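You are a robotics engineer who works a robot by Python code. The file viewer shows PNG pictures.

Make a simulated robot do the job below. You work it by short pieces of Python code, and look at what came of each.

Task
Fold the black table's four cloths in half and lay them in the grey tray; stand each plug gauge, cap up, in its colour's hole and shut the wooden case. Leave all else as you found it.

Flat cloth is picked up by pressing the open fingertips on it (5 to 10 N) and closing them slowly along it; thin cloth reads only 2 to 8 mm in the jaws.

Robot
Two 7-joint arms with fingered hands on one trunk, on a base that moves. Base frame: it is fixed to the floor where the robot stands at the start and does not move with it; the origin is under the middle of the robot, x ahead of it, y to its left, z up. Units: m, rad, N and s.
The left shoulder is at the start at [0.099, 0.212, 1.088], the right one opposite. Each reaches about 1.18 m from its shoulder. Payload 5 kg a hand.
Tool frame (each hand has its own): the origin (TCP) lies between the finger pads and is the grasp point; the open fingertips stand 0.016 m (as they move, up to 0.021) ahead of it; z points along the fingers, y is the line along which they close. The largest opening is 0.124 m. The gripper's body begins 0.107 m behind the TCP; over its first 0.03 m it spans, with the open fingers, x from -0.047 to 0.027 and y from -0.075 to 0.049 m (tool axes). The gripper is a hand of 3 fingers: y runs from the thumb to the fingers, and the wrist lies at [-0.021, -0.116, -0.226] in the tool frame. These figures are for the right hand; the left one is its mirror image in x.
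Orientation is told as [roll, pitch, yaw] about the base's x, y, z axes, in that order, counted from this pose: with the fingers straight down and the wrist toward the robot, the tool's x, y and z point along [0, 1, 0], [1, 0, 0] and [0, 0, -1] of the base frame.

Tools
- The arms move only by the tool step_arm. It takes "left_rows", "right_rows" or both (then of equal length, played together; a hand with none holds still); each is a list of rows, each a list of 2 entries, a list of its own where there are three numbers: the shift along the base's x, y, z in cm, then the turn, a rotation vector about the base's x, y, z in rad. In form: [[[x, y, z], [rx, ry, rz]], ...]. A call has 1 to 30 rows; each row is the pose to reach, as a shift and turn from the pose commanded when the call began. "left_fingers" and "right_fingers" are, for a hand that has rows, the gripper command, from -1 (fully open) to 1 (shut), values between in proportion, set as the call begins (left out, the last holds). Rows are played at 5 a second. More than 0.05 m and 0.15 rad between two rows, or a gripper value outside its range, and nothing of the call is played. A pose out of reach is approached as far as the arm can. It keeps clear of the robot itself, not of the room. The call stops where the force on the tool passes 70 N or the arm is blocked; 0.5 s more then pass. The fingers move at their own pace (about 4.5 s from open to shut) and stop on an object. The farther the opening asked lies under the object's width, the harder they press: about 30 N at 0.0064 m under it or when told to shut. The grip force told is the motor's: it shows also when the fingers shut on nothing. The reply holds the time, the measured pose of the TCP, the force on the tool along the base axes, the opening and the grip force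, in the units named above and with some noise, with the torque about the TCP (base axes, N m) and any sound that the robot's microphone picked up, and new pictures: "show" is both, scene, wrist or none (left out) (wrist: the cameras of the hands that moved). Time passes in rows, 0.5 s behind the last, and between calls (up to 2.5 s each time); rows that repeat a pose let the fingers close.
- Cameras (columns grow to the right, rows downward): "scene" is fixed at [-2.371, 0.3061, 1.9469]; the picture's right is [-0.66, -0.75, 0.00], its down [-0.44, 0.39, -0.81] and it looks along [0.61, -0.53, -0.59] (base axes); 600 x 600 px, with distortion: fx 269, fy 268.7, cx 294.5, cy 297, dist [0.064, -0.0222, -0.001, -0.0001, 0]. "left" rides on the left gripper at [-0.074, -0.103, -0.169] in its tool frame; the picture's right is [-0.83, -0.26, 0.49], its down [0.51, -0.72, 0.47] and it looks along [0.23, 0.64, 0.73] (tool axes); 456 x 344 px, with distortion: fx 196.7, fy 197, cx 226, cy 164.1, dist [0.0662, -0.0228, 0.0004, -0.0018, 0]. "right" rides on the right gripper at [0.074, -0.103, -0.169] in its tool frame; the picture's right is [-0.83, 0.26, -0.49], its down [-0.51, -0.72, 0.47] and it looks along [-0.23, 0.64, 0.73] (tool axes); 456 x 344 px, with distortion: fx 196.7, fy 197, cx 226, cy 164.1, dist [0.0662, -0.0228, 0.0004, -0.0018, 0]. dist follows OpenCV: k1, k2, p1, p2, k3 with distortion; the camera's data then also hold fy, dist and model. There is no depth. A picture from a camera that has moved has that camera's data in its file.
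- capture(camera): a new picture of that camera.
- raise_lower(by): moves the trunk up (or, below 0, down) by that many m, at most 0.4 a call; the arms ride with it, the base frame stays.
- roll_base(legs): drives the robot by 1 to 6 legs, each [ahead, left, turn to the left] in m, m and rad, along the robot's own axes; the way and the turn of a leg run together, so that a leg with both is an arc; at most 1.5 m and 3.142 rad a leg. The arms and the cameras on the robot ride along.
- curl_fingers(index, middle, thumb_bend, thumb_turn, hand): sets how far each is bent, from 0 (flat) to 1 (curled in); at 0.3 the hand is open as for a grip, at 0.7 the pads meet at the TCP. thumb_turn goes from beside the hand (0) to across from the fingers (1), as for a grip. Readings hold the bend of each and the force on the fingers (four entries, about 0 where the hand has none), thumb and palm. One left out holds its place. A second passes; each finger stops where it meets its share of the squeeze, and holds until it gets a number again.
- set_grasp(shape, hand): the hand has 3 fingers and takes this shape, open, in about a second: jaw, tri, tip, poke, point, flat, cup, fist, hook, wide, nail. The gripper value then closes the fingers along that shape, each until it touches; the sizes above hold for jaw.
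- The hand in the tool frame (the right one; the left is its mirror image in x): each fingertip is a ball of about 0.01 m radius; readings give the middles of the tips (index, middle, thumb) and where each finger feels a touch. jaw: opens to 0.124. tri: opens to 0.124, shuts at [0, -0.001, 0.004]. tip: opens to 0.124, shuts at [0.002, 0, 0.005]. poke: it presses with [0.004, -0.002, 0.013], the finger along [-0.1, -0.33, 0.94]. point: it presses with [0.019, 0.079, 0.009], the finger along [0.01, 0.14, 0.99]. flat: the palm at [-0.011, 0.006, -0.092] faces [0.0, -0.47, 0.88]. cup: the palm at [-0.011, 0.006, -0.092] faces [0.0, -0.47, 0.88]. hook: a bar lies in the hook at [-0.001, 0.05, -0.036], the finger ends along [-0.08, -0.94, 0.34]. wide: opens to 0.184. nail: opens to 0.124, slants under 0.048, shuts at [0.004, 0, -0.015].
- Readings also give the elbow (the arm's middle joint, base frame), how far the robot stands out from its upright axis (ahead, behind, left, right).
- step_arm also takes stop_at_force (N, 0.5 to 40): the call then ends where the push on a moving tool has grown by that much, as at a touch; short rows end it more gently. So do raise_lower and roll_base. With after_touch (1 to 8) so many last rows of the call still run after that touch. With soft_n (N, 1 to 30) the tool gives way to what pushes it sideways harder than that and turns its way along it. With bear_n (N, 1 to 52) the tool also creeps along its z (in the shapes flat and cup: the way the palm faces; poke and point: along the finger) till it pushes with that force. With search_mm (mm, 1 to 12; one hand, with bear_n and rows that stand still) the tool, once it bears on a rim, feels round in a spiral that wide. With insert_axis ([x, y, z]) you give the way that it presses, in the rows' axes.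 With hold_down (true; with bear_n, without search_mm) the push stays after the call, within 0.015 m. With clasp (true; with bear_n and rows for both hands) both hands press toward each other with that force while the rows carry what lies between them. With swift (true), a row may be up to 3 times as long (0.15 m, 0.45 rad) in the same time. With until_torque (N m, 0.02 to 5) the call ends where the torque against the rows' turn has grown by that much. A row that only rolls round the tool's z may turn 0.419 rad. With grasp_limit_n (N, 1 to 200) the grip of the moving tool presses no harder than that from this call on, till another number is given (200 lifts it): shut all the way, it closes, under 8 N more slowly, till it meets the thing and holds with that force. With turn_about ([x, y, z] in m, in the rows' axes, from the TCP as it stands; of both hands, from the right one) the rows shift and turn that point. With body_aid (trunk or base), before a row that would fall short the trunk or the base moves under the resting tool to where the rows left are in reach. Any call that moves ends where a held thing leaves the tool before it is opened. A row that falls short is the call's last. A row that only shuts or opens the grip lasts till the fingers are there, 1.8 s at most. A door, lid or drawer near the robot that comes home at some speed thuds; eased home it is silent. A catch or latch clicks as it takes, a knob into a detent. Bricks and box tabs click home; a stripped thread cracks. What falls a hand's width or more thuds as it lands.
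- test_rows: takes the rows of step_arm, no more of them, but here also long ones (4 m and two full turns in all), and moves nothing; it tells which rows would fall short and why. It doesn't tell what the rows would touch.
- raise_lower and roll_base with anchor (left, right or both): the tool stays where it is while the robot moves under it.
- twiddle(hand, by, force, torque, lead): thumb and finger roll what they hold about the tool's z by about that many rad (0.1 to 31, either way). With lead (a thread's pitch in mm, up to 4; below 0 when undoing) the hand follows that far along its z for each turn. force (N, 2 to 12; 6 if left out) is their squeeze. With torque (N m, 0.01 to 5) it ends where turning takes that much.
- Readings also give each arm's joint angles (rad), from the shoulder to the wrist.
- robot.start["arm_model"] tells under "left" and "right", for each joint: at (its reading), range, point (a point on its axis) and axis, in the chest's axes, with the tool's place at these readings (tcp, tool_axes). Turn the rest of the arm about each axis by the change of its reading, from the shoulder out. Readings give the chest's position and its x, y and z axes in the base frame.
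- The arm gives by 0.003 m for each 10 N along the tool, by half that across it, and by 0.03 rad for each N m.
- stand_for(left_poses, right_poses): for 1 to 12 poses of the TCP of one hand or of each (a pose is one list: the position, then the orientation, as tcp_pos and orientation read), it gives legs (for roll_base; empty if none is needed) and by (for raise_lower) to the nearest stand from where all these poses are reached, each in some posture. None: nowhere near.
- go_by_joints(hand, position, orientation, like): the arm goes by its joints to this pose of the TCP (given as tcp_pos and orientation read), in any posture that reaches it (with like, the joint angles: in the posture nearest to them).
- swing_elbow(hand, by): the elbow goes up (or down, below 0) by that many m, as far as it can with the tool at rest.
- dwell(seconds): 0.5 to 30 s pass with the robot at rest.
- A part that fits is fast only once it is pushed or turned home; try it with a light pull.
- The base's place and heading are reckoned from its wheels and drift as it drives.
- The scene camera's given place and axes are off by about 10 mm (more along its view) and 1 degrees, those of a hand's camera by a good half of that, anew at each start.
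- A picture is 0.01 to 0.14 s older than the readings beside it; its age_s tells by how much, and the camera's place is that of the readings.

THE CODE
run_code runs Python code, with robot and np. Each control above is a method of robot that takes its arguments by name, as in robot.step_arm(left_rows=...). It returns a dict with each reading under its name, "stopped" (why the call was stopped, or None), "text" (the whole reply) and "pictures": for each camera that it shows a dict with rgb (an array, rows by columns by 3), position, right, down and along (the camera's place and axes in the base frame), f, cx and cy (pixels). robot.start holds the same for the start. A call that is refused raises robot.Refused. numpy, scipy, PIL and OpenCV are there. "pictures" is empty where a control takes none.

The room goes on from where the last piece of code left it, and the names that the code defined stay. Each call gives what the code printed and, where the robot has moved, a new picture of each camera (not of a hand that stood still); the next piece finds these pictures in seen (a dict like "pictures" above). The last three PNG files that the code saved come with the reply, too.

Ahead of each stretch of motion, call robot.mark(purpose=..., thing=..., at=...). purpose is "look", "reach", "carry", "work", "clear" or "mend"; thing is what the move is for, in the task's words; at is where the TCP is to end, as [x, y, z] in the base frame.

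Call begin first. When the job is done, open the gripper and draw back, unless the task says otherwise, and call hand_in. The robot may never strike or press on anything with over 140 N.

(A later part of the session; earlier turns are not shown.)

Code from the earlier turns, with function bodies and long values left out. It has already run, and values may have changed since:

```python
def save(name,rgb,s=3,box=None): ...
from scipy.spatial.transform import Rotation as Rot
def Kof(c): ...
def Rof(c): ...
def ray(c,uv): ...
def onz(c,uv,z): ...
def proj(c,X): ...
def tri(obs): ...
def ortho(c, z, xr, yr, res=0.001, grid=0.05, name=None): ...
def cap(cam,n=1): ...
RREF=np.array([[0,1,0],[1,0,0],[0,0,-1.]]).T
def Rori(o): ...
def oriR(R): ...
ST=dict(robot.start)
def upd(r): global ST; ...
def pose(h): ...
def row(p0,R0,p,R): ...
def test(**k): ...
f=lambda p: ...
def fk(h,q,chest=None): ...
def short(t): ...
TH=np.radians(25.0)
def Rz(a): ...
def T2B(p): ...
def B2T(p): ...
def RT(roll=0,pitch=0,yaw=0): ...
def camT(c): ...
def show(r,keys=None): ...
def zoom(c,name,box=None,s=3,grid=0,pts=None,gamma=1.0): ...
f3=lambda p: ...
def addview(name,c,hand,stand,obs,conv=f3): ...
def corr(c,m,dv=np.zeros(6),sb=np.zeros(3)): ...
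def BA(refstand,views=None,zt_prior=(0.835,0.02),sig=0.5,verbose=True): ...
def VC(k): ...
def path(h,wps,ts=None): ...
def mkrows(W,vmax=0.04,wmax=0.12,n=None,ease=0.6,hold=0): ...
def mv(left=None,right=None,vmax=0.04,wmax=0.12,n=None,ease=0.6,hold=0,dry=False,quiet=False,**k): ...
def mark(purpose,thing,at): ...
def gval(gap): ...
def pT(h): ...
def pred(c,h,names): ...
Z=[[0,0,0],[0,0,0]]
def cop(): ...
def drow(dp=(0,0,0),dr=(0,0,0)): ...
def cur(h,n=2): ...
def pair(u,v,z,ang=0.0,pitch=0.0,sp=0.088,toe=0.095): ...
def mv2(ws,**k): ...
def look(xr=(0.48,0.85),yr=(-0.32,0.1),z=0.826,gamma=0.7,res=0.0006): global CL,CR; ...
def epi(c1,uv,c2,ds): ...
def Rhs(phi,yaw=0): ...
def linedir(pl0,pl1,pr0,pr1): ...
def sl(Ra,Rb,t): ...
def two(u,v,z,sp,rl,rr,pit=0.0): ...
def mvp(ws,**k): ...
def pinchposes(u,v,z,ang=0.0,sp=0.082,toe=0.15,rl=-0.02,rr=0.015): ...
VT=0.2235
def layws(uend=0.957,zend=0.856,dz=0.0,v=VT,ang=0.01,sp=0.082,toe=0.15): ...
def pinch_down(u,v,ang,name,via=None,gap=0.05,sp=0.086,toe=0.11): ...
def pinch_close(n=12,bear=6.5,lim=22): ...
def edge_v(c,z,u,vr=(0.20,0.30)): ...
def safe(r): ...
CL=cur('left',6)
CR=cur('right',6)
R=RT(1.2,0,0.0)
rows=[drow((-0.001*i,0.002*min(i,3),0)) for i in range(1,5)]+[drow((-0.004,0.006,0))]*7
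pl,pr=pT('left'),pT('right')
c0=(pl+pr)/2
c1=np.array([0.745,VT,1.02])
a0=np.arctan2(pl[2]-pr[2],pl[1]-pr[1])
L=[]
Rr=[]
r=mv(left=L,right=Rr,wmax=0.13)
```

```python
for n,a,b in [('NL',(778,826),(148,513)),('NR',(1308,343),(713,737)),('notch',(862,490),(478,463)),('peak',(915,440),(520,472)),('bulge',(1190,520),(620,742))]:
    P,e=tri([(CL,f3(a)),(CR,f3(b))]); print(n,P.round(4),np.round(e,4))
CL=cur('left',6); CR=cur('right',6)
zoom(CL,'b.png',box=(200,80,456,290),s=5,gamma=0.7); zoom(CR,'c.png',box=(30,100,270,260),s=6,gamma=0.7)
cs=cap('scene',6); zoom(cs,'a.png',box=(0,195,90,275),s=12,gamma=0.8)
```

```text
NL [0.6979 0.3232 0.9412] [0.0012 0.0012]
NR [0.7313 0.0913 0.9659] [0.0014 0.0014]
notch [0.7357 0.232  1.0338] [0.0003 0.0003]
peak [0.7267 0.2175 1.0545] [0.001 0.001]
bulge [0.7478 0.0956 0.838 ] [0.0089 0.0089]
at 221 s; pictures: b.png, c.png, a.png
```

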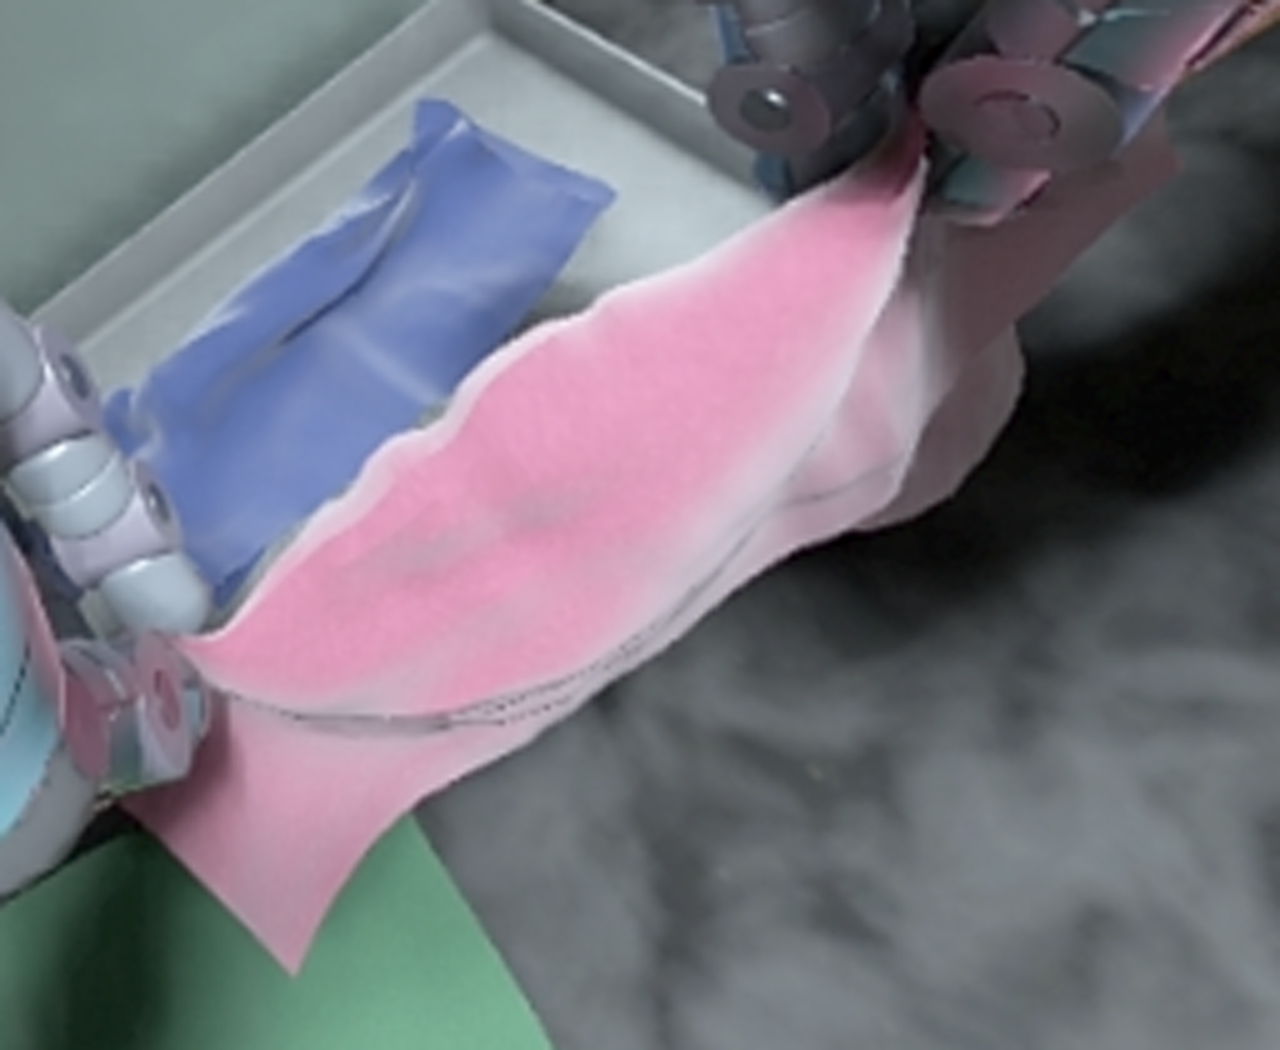

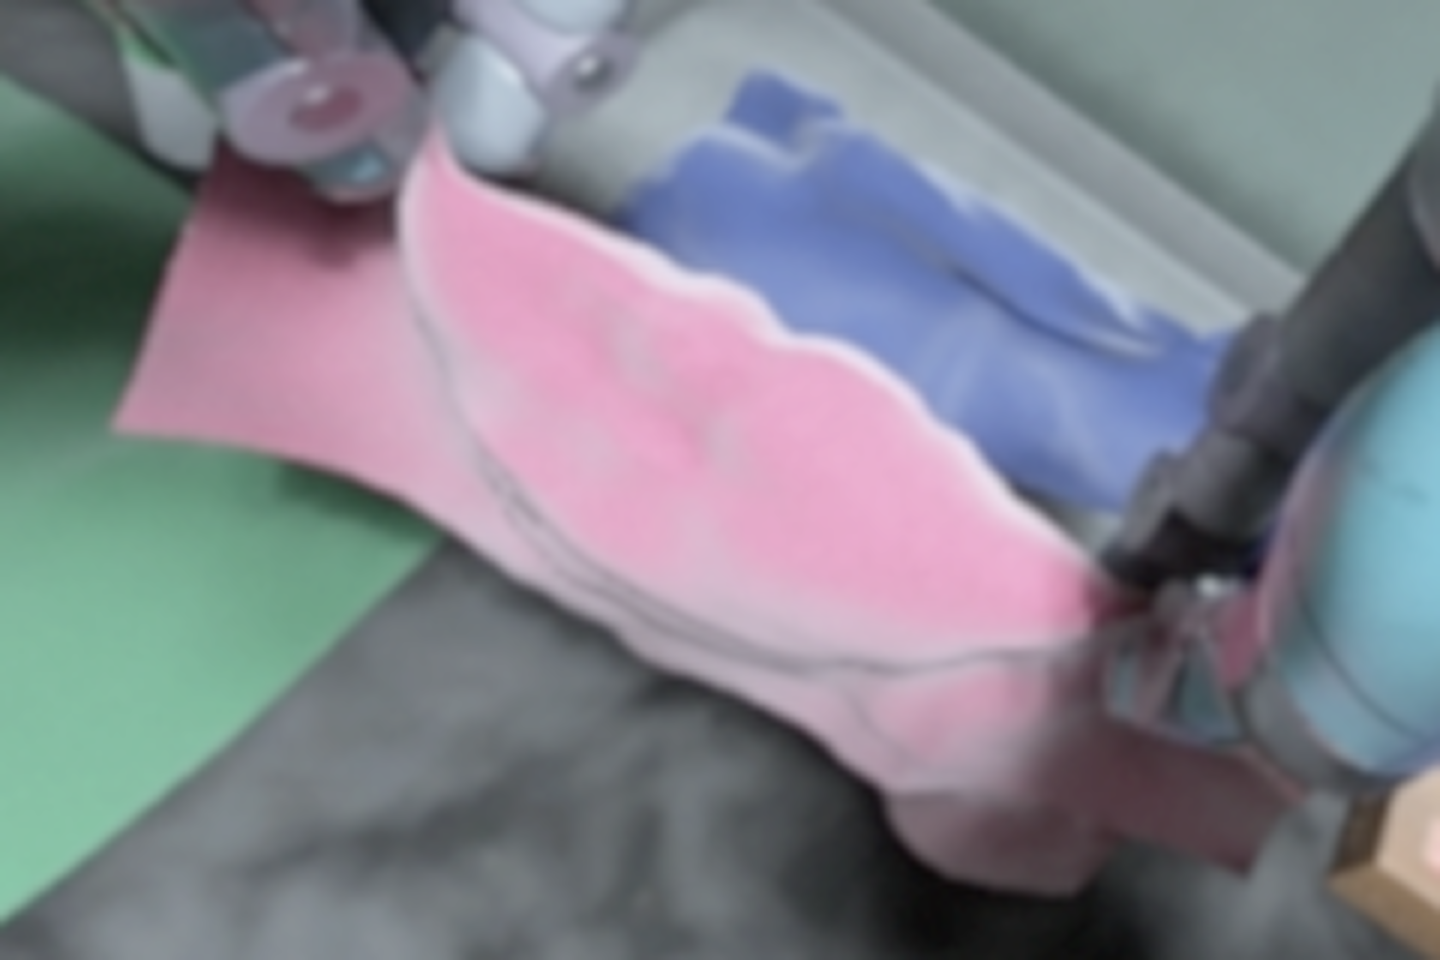

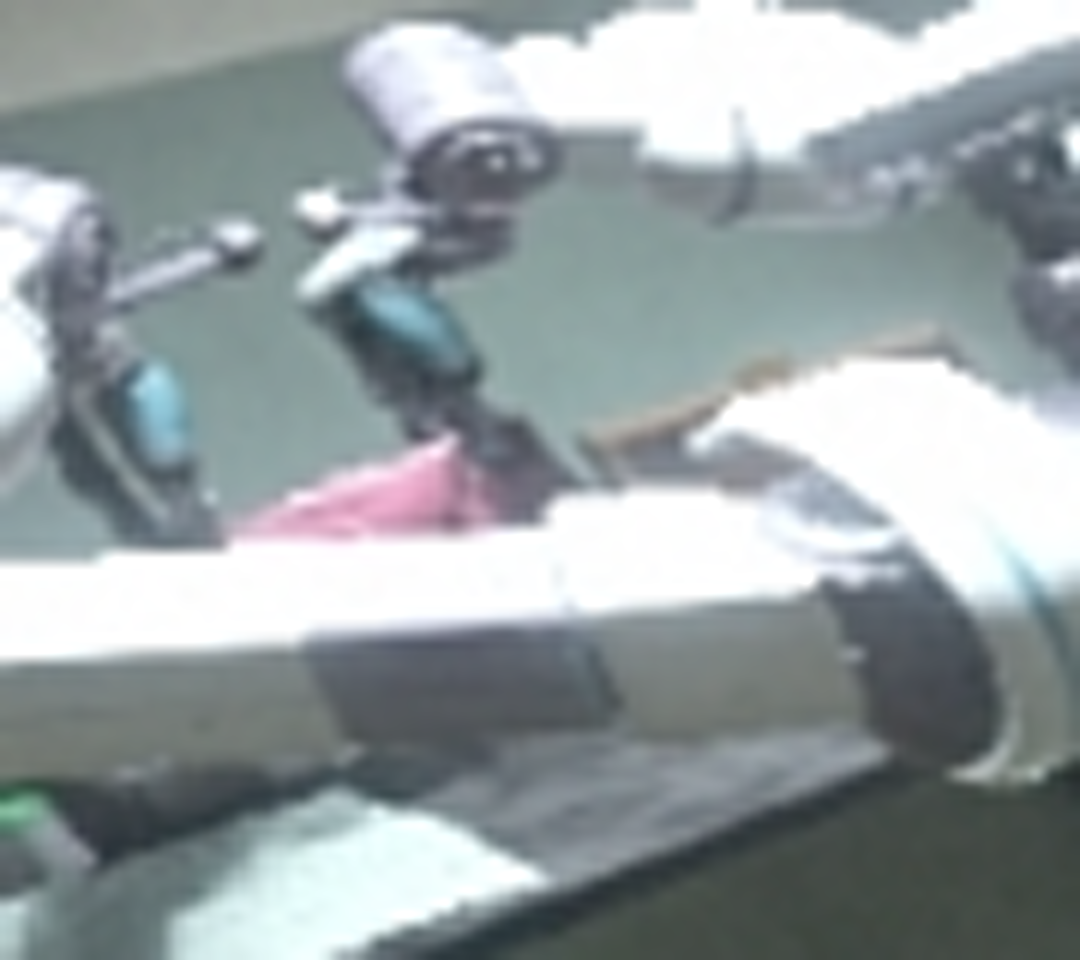

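```python
def pairR(u,v,z,ang=0.01,pitch=0.0,sp=0.082,toe=0.12,ro=0.03):
    d=np.array([-np.sin(ang),np.cos(ang),0])*sp; c=np.array([u,v,z])
    A=Rz(TH+ang)@Rot.from_euler('y',pitch).as_matrix()
    return (c+d,A@Rot.from_euler('x',-ro).as_matrix()@Rz(-toe)@RREF),(c-d,A@Rot.from_euler('x',ro).as_matrix()@Rz(toe)@RREF)
def mvR(ws,**k):
    P_=[pairR(*w) for w in ws]
    return mv(left=[p[0] for p in P_],right=[p[1] for p in P_],**k)
a,b=pairR(0.745,VT,1.02,0,-0.1); print(oriR(Rz(-TH)@a[1]).round(3),oriR(Rz(-TH)@b[1]).round(3))
V=0.231
mark('carry','pink cloth into the grey tray',(0.952,V+0.083,0.873))
ws=[(0.785,V-0.002,0.97,0.01,0,0.0825),(0.855,V,0.935,0.01,0,0.083),(0.903,V,0.90,0.01,0,0.083),(0.933,V,0.879,0.01,-0.03,0.083),(0.952,V,0.873,0.01,-0.05,0.083)]
r=mvR(ws,vmax=0.025); safe(r)
look(xr=(0.78,1.06),yr=(0.03,0.42),z=0.834,res=0.0006)
```

```text
[-0.018 -0.103 -0.121] [ 0.018 -0.103  0.121]
t 224.5 stopped: None
left T [0.9516 0.3137 0.8736] ori [-0.026 -0.052 -0.108] F [-0.3  0.5  0. ] gap 0.0002 grip 15.9 ff [0.0, 0.1, 0.1, 0.0, 0.0, 0.0] elbow [0.45 0.59 1.1 ]
right T [0.9528 0.1493 0.8728] ori [ 0.023 -0.052  0.133] F [ 0.2  0.2 -0.1] gap 0.0 grip 15.4 ff [0.1, 0.0, 0.0, 0.1, 0.0, 0.0] elbow [ 0.57 -0.25  1.05]
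base T [-0.003  0.048] 0.0087
  > left joints allow a turn about the tool's z of: [1.745, -1.745]
  > right joints allow a turn about the tool's z of: [1.571, -1.745]
at 225 s; pictures: scene, right, left, a.png, b.png, c.png
```

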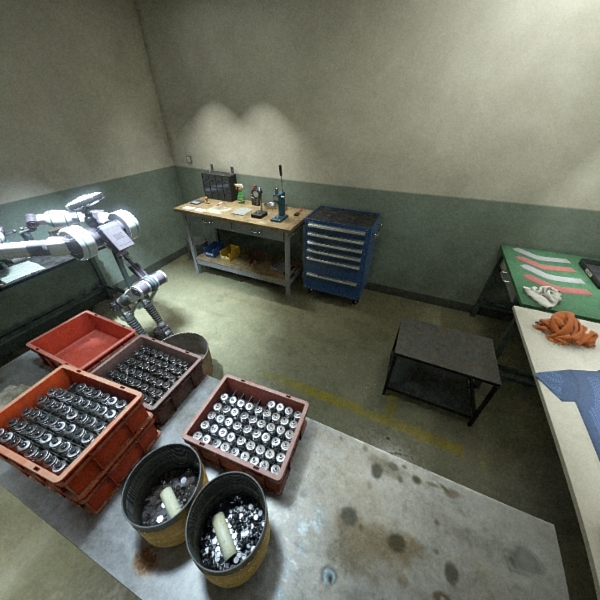

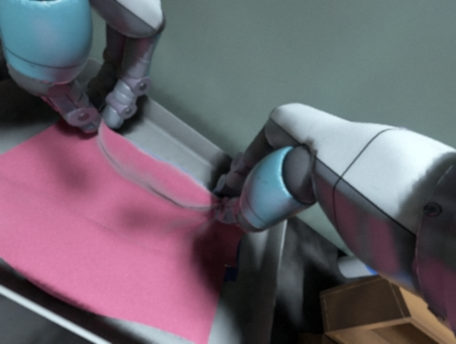

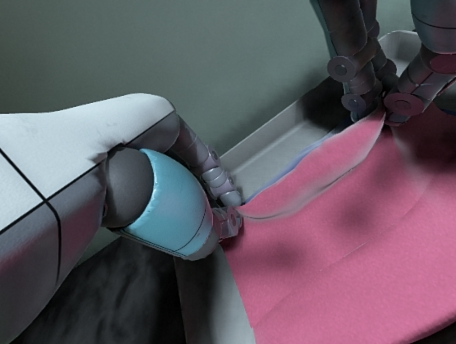

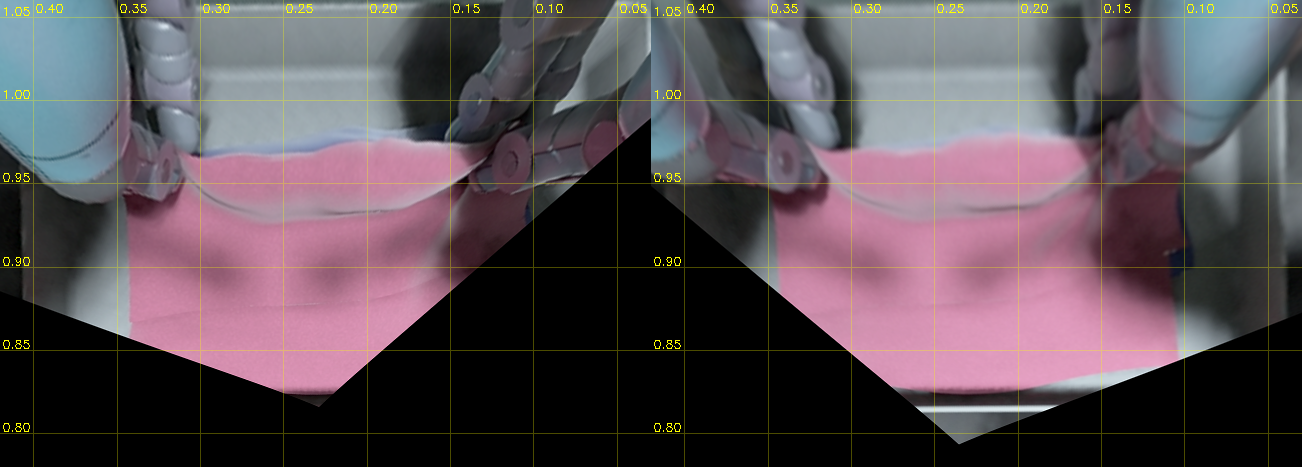

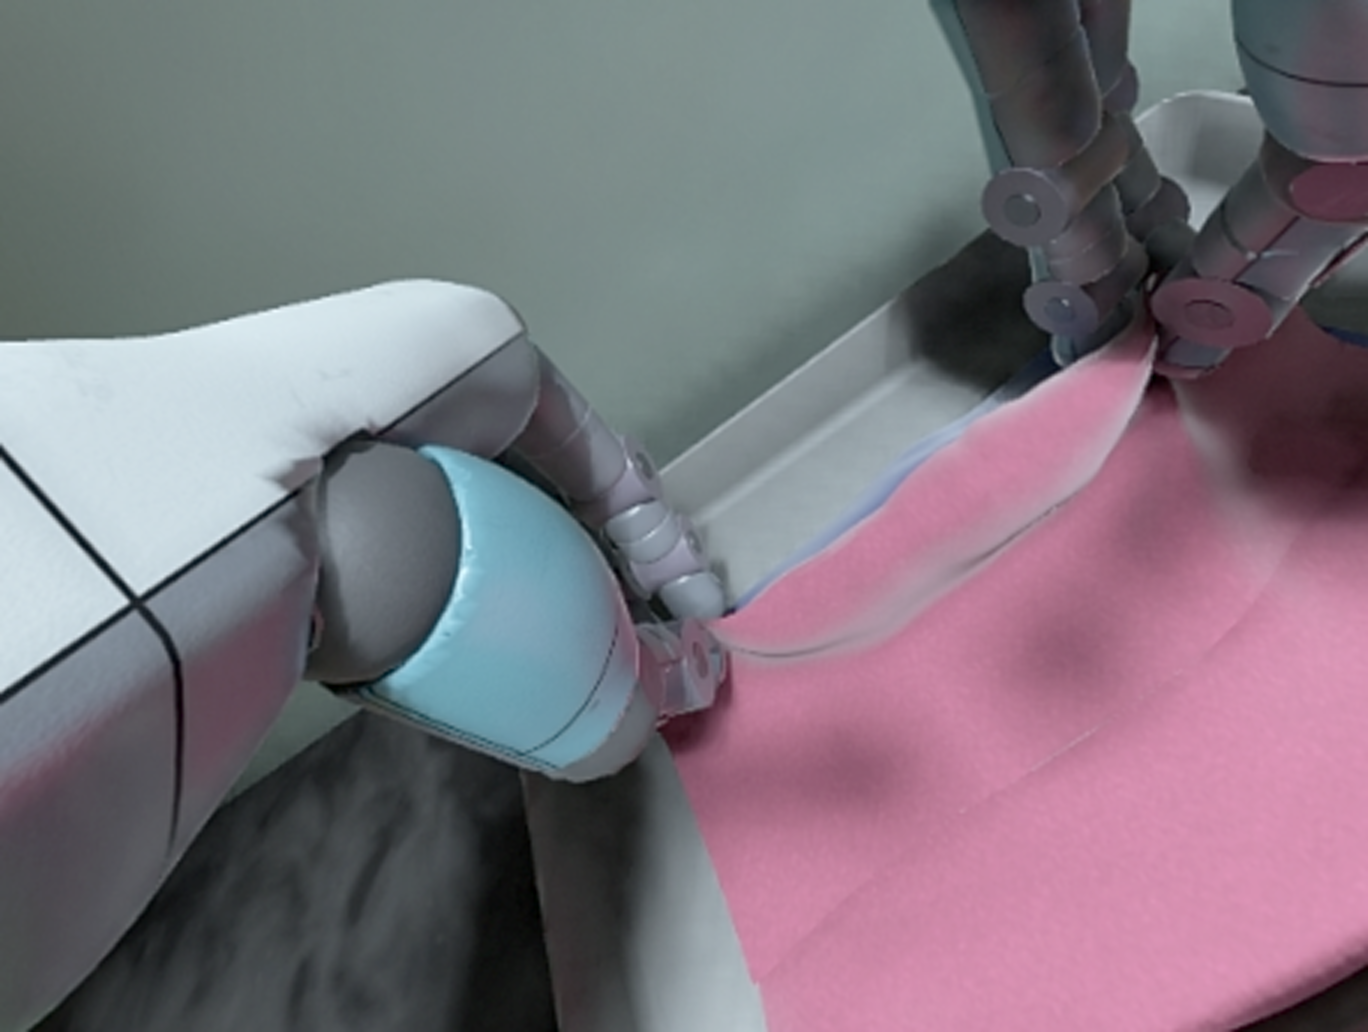

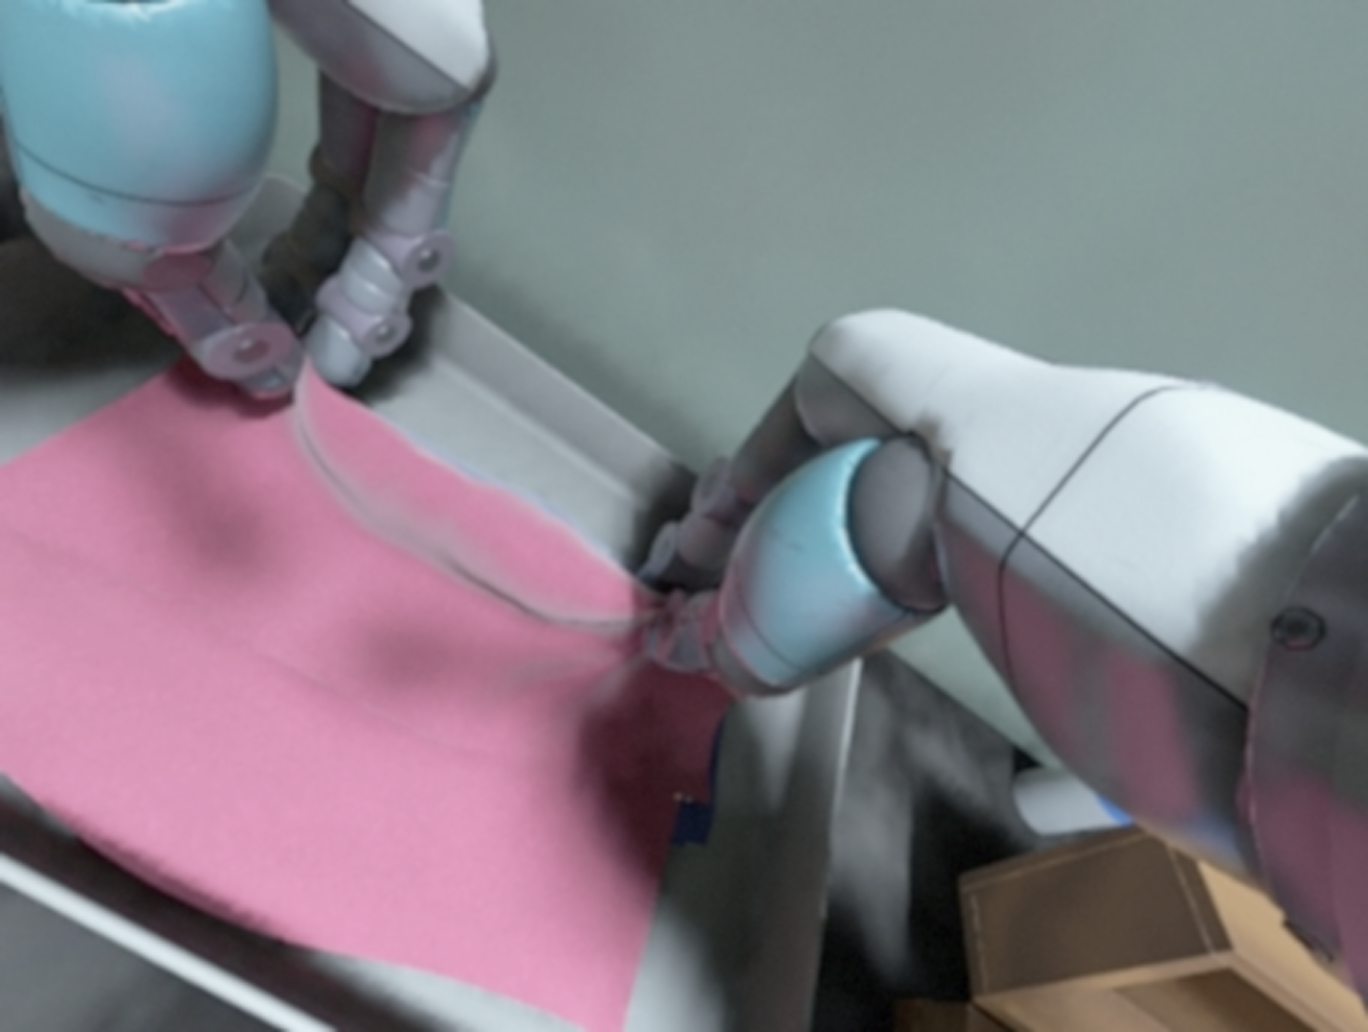

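```python
CG2=CR
mark('work','pink cloth: bring the upper hem onto the lower hem',(0.895,V+0.083,0.935))
ws=[(0.978,V,0.871,0.0,-0.08,0.083)]
r=mvR(ws,n=3,quiet=True); safe(r)
ws=[(0.965,V,0.90,0.0,-0.06,0.083),(0.935,V,0.925,0.0,-0.03,0.083),(0.895,V,0.935,0.0,0,0.083)]
r=mvR(ws,vmax=0.022); safe(r)
look(xr=(0.78,1.06),yr=(0.03,0.42),z=0.832,res=0.0006)
```

```text
t 228.1 stopped: None
left T [0.8943 0.3147 0.9367] ori [-0.026 -0.002 -0.115] F [0.2 0.8 0. ] gap 0.0002 grip 15.9 ff [0.0, 0.0, 0.0, 0.0, 0.0, 0.0] elbow [0.42 0.61 1.13]
right T [0.8941 0.149  0.9353] ori [ 0.023 -0.01   0.117] F [ 0.5  0.1 -0.3] gap 0.0 grip 14.6 ff [0.0, 0.0, 0.0, 0.1, 0.1, 0.0] elbow [ 0.57 -0.27  1.08]
base T [-0.003  0.048] 0.0087
  > left joints allow a turn about the tool's z of: [2.269, -2.793]
  > right joints allow a turn about the tool's z of: [1.92, -2.094]
at 228 s; pictures: scene, right, left, a.png, b.png, c.png
```

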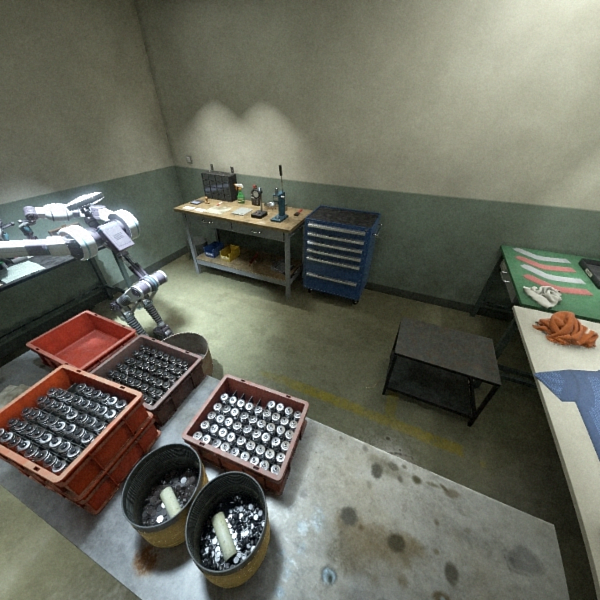

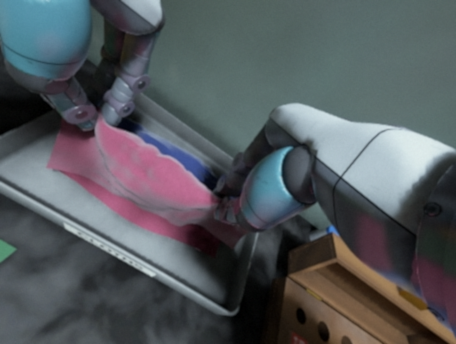

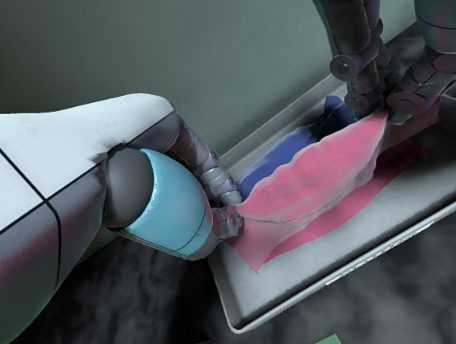

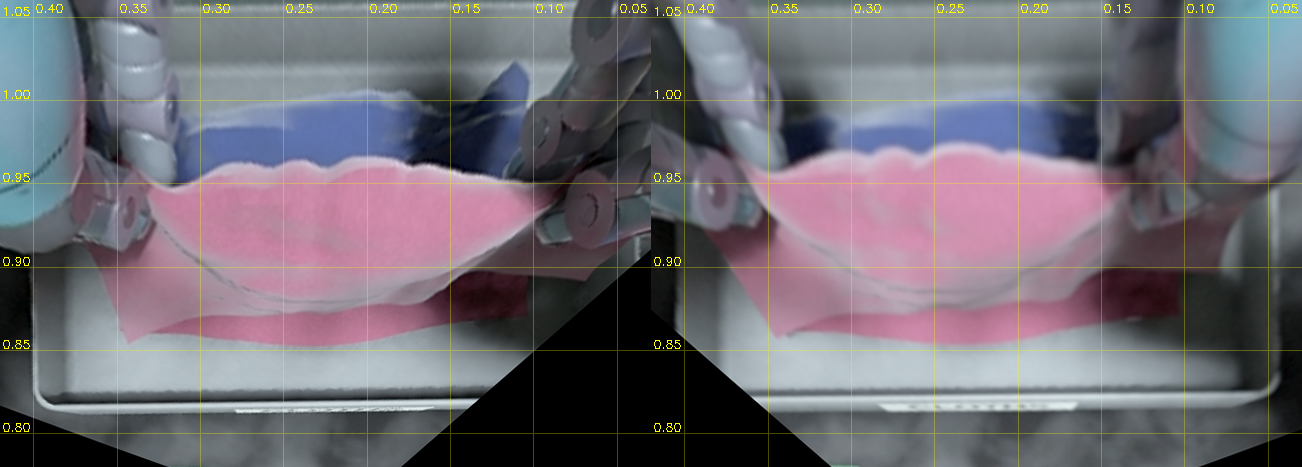

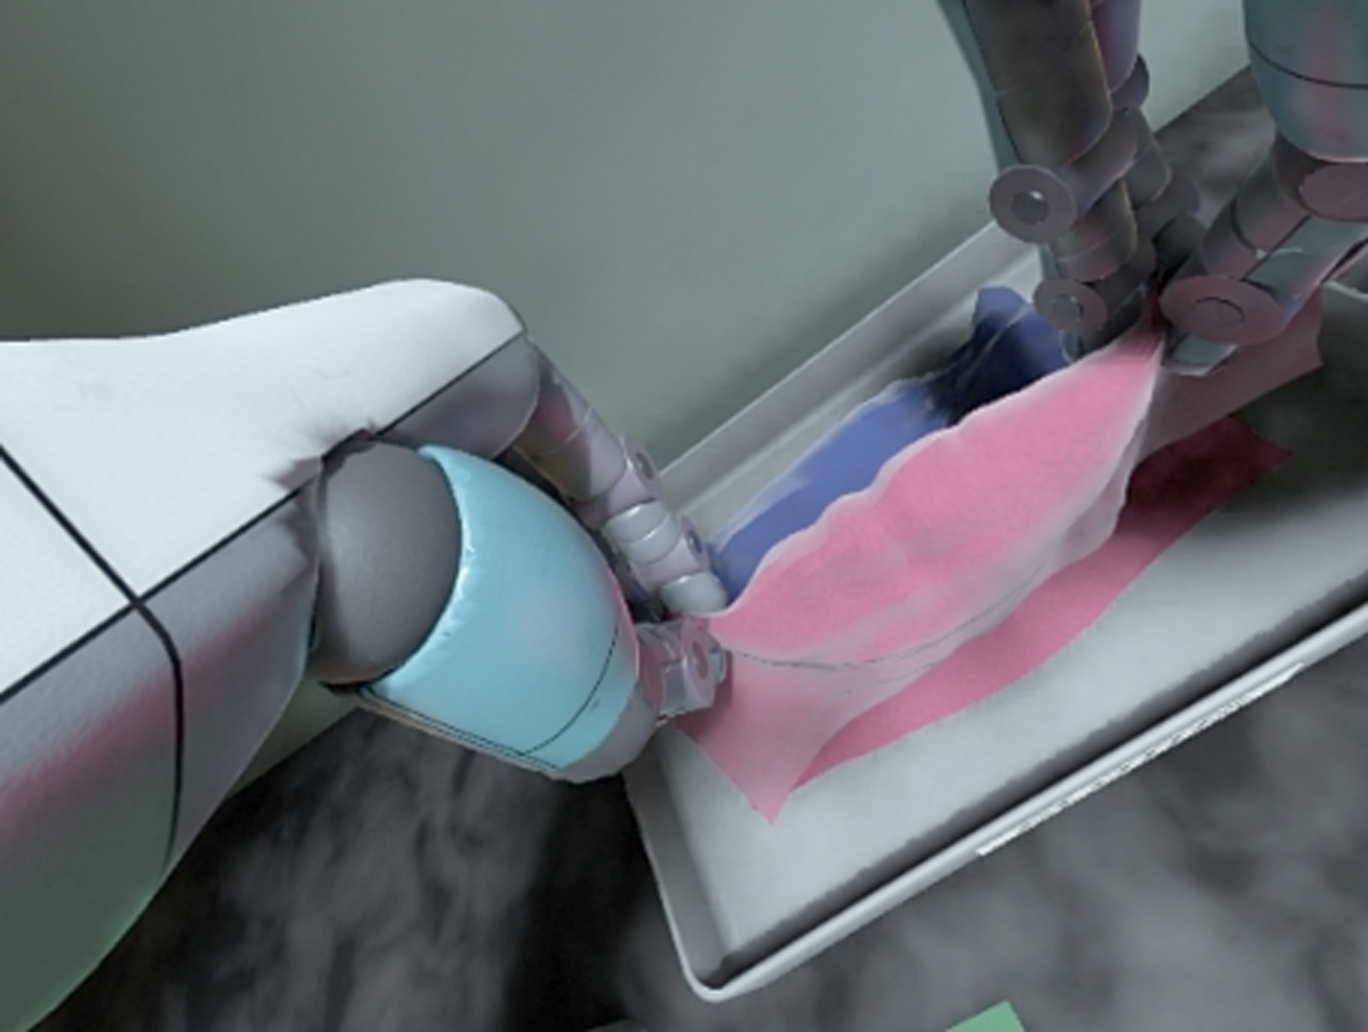

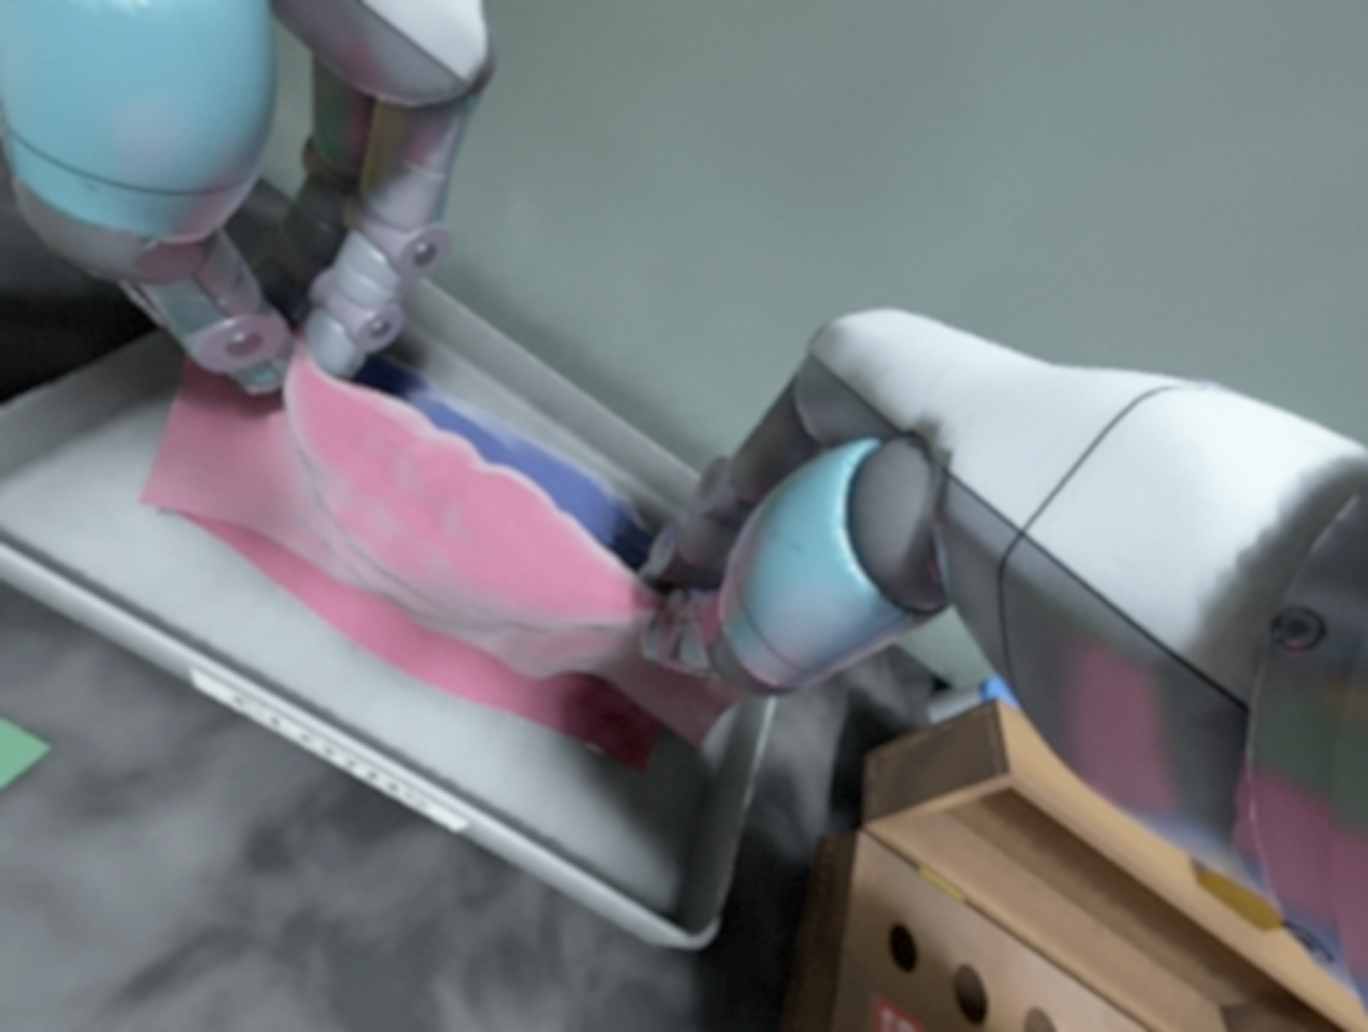

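```python
for n,a,b in [('NL',(773,822),(140,500)),('NR',(1322,365),(702,750)),('bFR',(1290,453),(645,770)),('flute',(1112,540),(535,678))]:
    P,e=tri([(CL,f3(a)),(CR,f3(b))]); print(n,P.round(4),np.round(e,4))
mark('work','pink cloth: lay the upper half down with the hems together',(0.93,V+0.083,0.872))
ws=[(0.886,V,0.922,0.0,0,0.083),(0.890,V,0.905,0.0,0,0.083),(0.910,V,0.886,0.0,0,0.083),(0.930,V,0.872,0.0,0,0.083)]
r=mvR(ws,vmax=0.014); safe(r)
look(xr=(0.78,1.06),yr=(0.03,0.42),z=0.833,res=0.0006)
```

```text
NL [0.8501 0.3347 0.8549] [0.0013 0.0013]
NR [0.8793 0.095  0.8687] [0.0013 0.0013]
bFR [0.8726 0.1022 0.8298] [0.0011 0.0011]
flute [0.8719 0.1747 0.8528] [0.0013 0.0013]
t 231.3 stopped: None
left T [0.9304 0.3139 0.87  ] ori [-0.033 -0.005 -0.124] F [0.1 0.4 0.1] gap 0.0002 grip 15.9 ff [0.0, 0.1, 0.1, 0.0, 0.0, 0.0] elbow [0.44 0.59 1.1 ]
right T [0.9306 0.1468 0.8713] ori [0.03  0.    0.126] F [ 0.   0.3 -0.3] gap 0.0 grip 15.0 ff [0.1, 0.0, 0.0, 0.0, 0.0, 0.0] elbow [ 0.57 -0.26  1.05]
base T [-0.003  0.048] 0.0087
  > left joints allow a turn about the tool's z of: [1.92, -1.745]
  > right joints allow a turn about the tool's z of: [1.745, -1.745]
at 231 s; pictures: scene, right, left, a.png, b.png, c.png
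```

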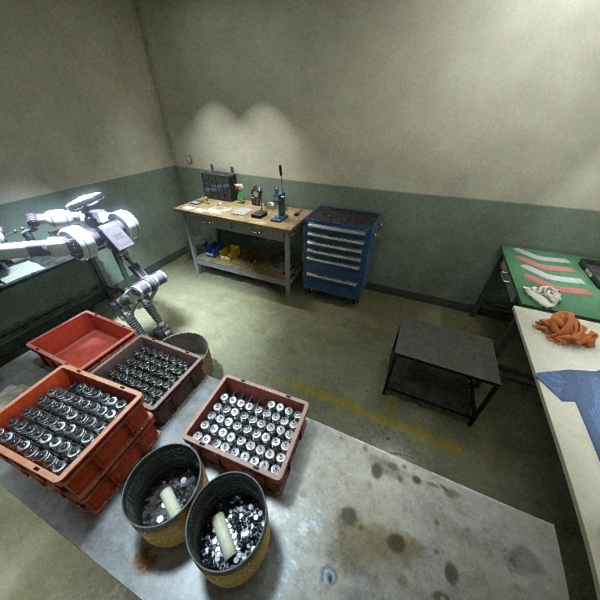

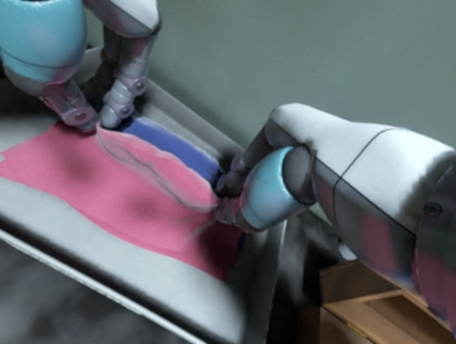

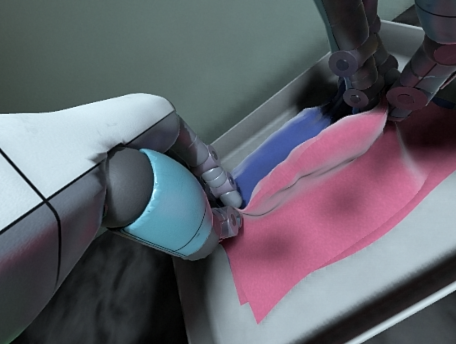

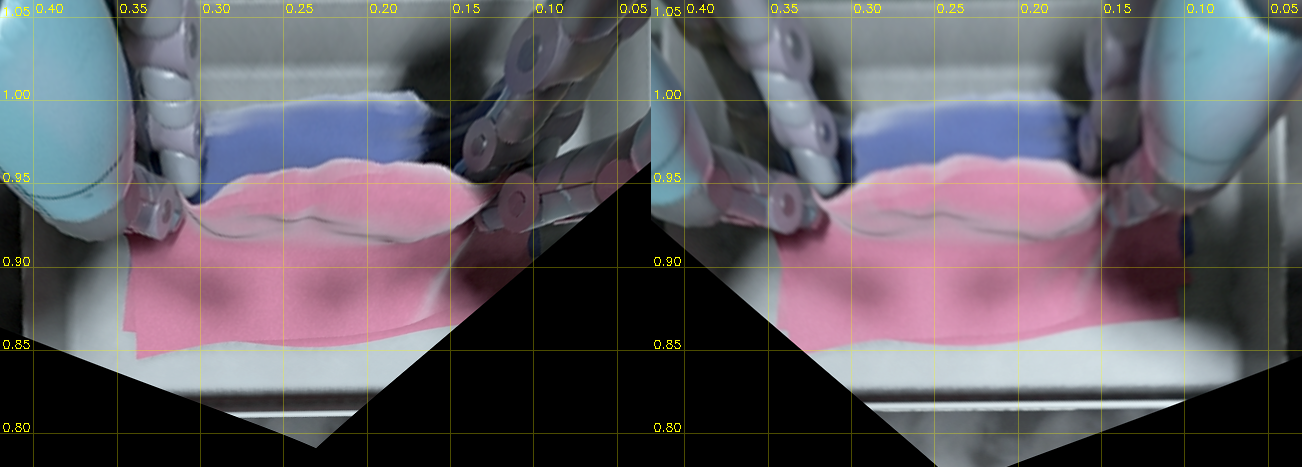

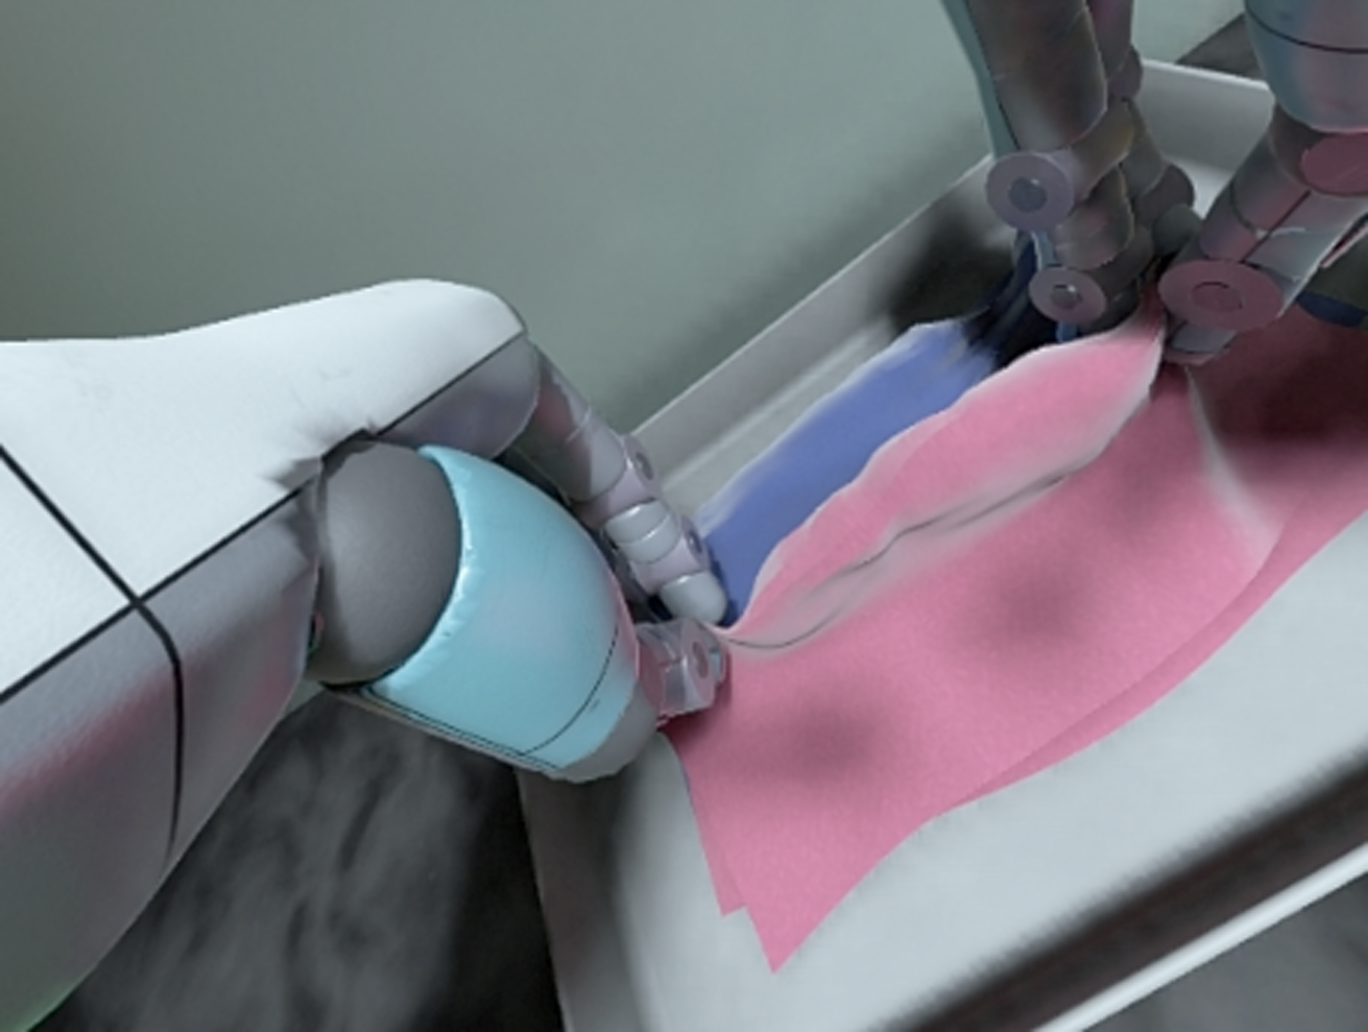

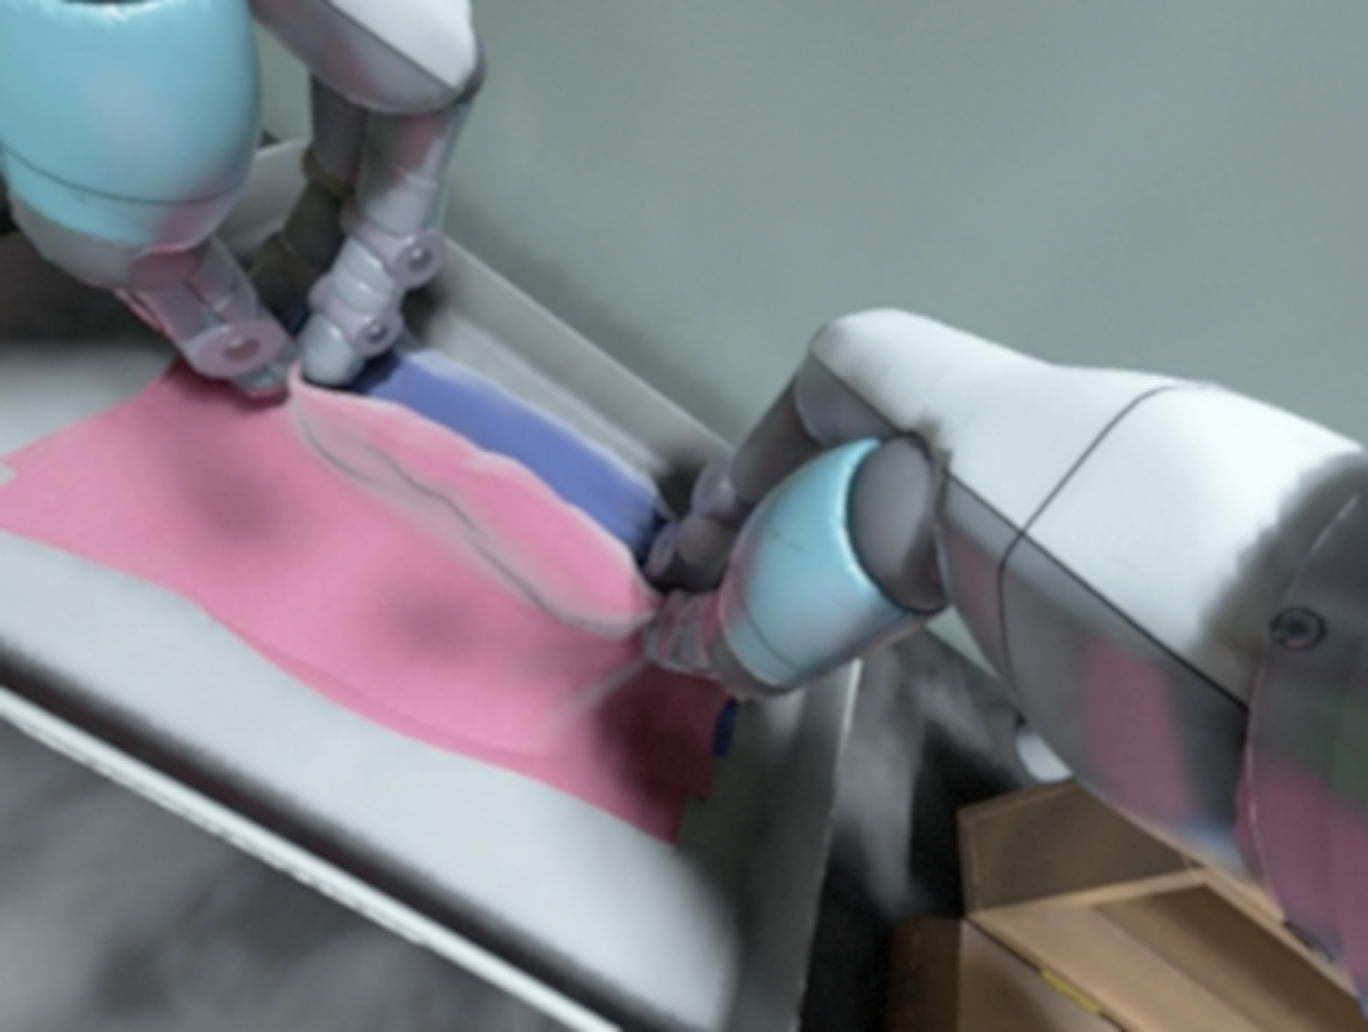

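```python
mark('work','pink cloth: let go and stroke the crease flat',(0.975,V+0.083,0.86))
def pr2(uL,uR,zL,zR,pitch,v=None,sp=0.083):
    a,b=pairR(0,V if v is None else v,0,0,pitch,sp); a[0][0]=uL; a[0][2]=zL; b[0][0]=uR; b[0][2]=zR; return a,b
w=[pr2(0.942,0.934,0.864,0.863,-0.04),pr2(0.953,0.946,0.860,0.858,-0.10)]
r=mv(left=[x[0] for x in w],right=[x[1] for x in w],n=2,quiet=True)
w=[pr2(0.963,0.958,0.860,0.857,-0.14),pr2(0.976,0.974,0.860,0.857,-0.16)]
r=mv(left=[x[0] for x in w],right=[x[1] for x in w],n=8,left_fingers=gval(0.028),right_fingers=gval(0.028),ease=0.2)
mark('clear','pink cloth',(0.90,V+0.083,0.96))
w=[pr2(0.972,0.970,0.89,0.888,-0.14),pr2(0.90,0.90,0.96,0.96,-0.03)]
r=mv(left=[x[0] for x in w],right=[x[1] for x in w],n=6)
look(xr=(0.78,1.06),yr=(0.03,0.42),z=0.836,res=0.0006)
```

```text
t 234.2 stopped: None
left T [0.9755 0.3136 0.8593] ori [-0.012 -0.162 -0.125] F [-0.8  0.2  0.5] gap 0.0266 grip 0.1 ff [0.0, 0.8, 0.1, 0.0, 0.0, 0.1] elbow [0.45 0.59 1.08]
right T [0.9747 0.1479 0.8564] ori [ 0.016 -0.164  0.121] F [0.1 0.5 0. ] gap 0.029 grip 0.0 ff [0.1, 0.0, 0.0, 0.0, 0.1, 0.0] elbow [ 0.57 -0.25  1.04]
base T [-0.003  0.048] 0.0087
  > left joints allow a turn about the tool's z of: [1.745, -2.443]
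  > right joints allow a turn about the tool's z of: [1.571, -1.745]
t 235.9 stopped: None
left T [0.9    0.3142 0.9599] ori [-0.023 -0.035 -0.115] F [ 0.4  0.4 -0.1] gap 0.0264 grip 0.0 ff [0.0, 0.0, 0.1, 0.0, 0.0, 0.1] elbow [0.42 0.61 1.13]
right T [0.8999 0.1475 0.9605] ori [ 0.024 -0.035  0.117] F [ 0.1  0.6 -0.4] gap 0.029 grip 0.2 ff [0.0, 0.1, 0.0, 0.0, 0.0, 0.0] elbow [ 0.57 -0.27  1.1 ]
base T [-0.003  0.048] 0.0087
  > left joints allow a turn about the tool's z of: [2.269, -2.793]
  > right joints allow a turn about the tool's z of: [1.92, -2.094]
at 236 s; pictures: scene, right, left, a.png, b.png, c.png
```

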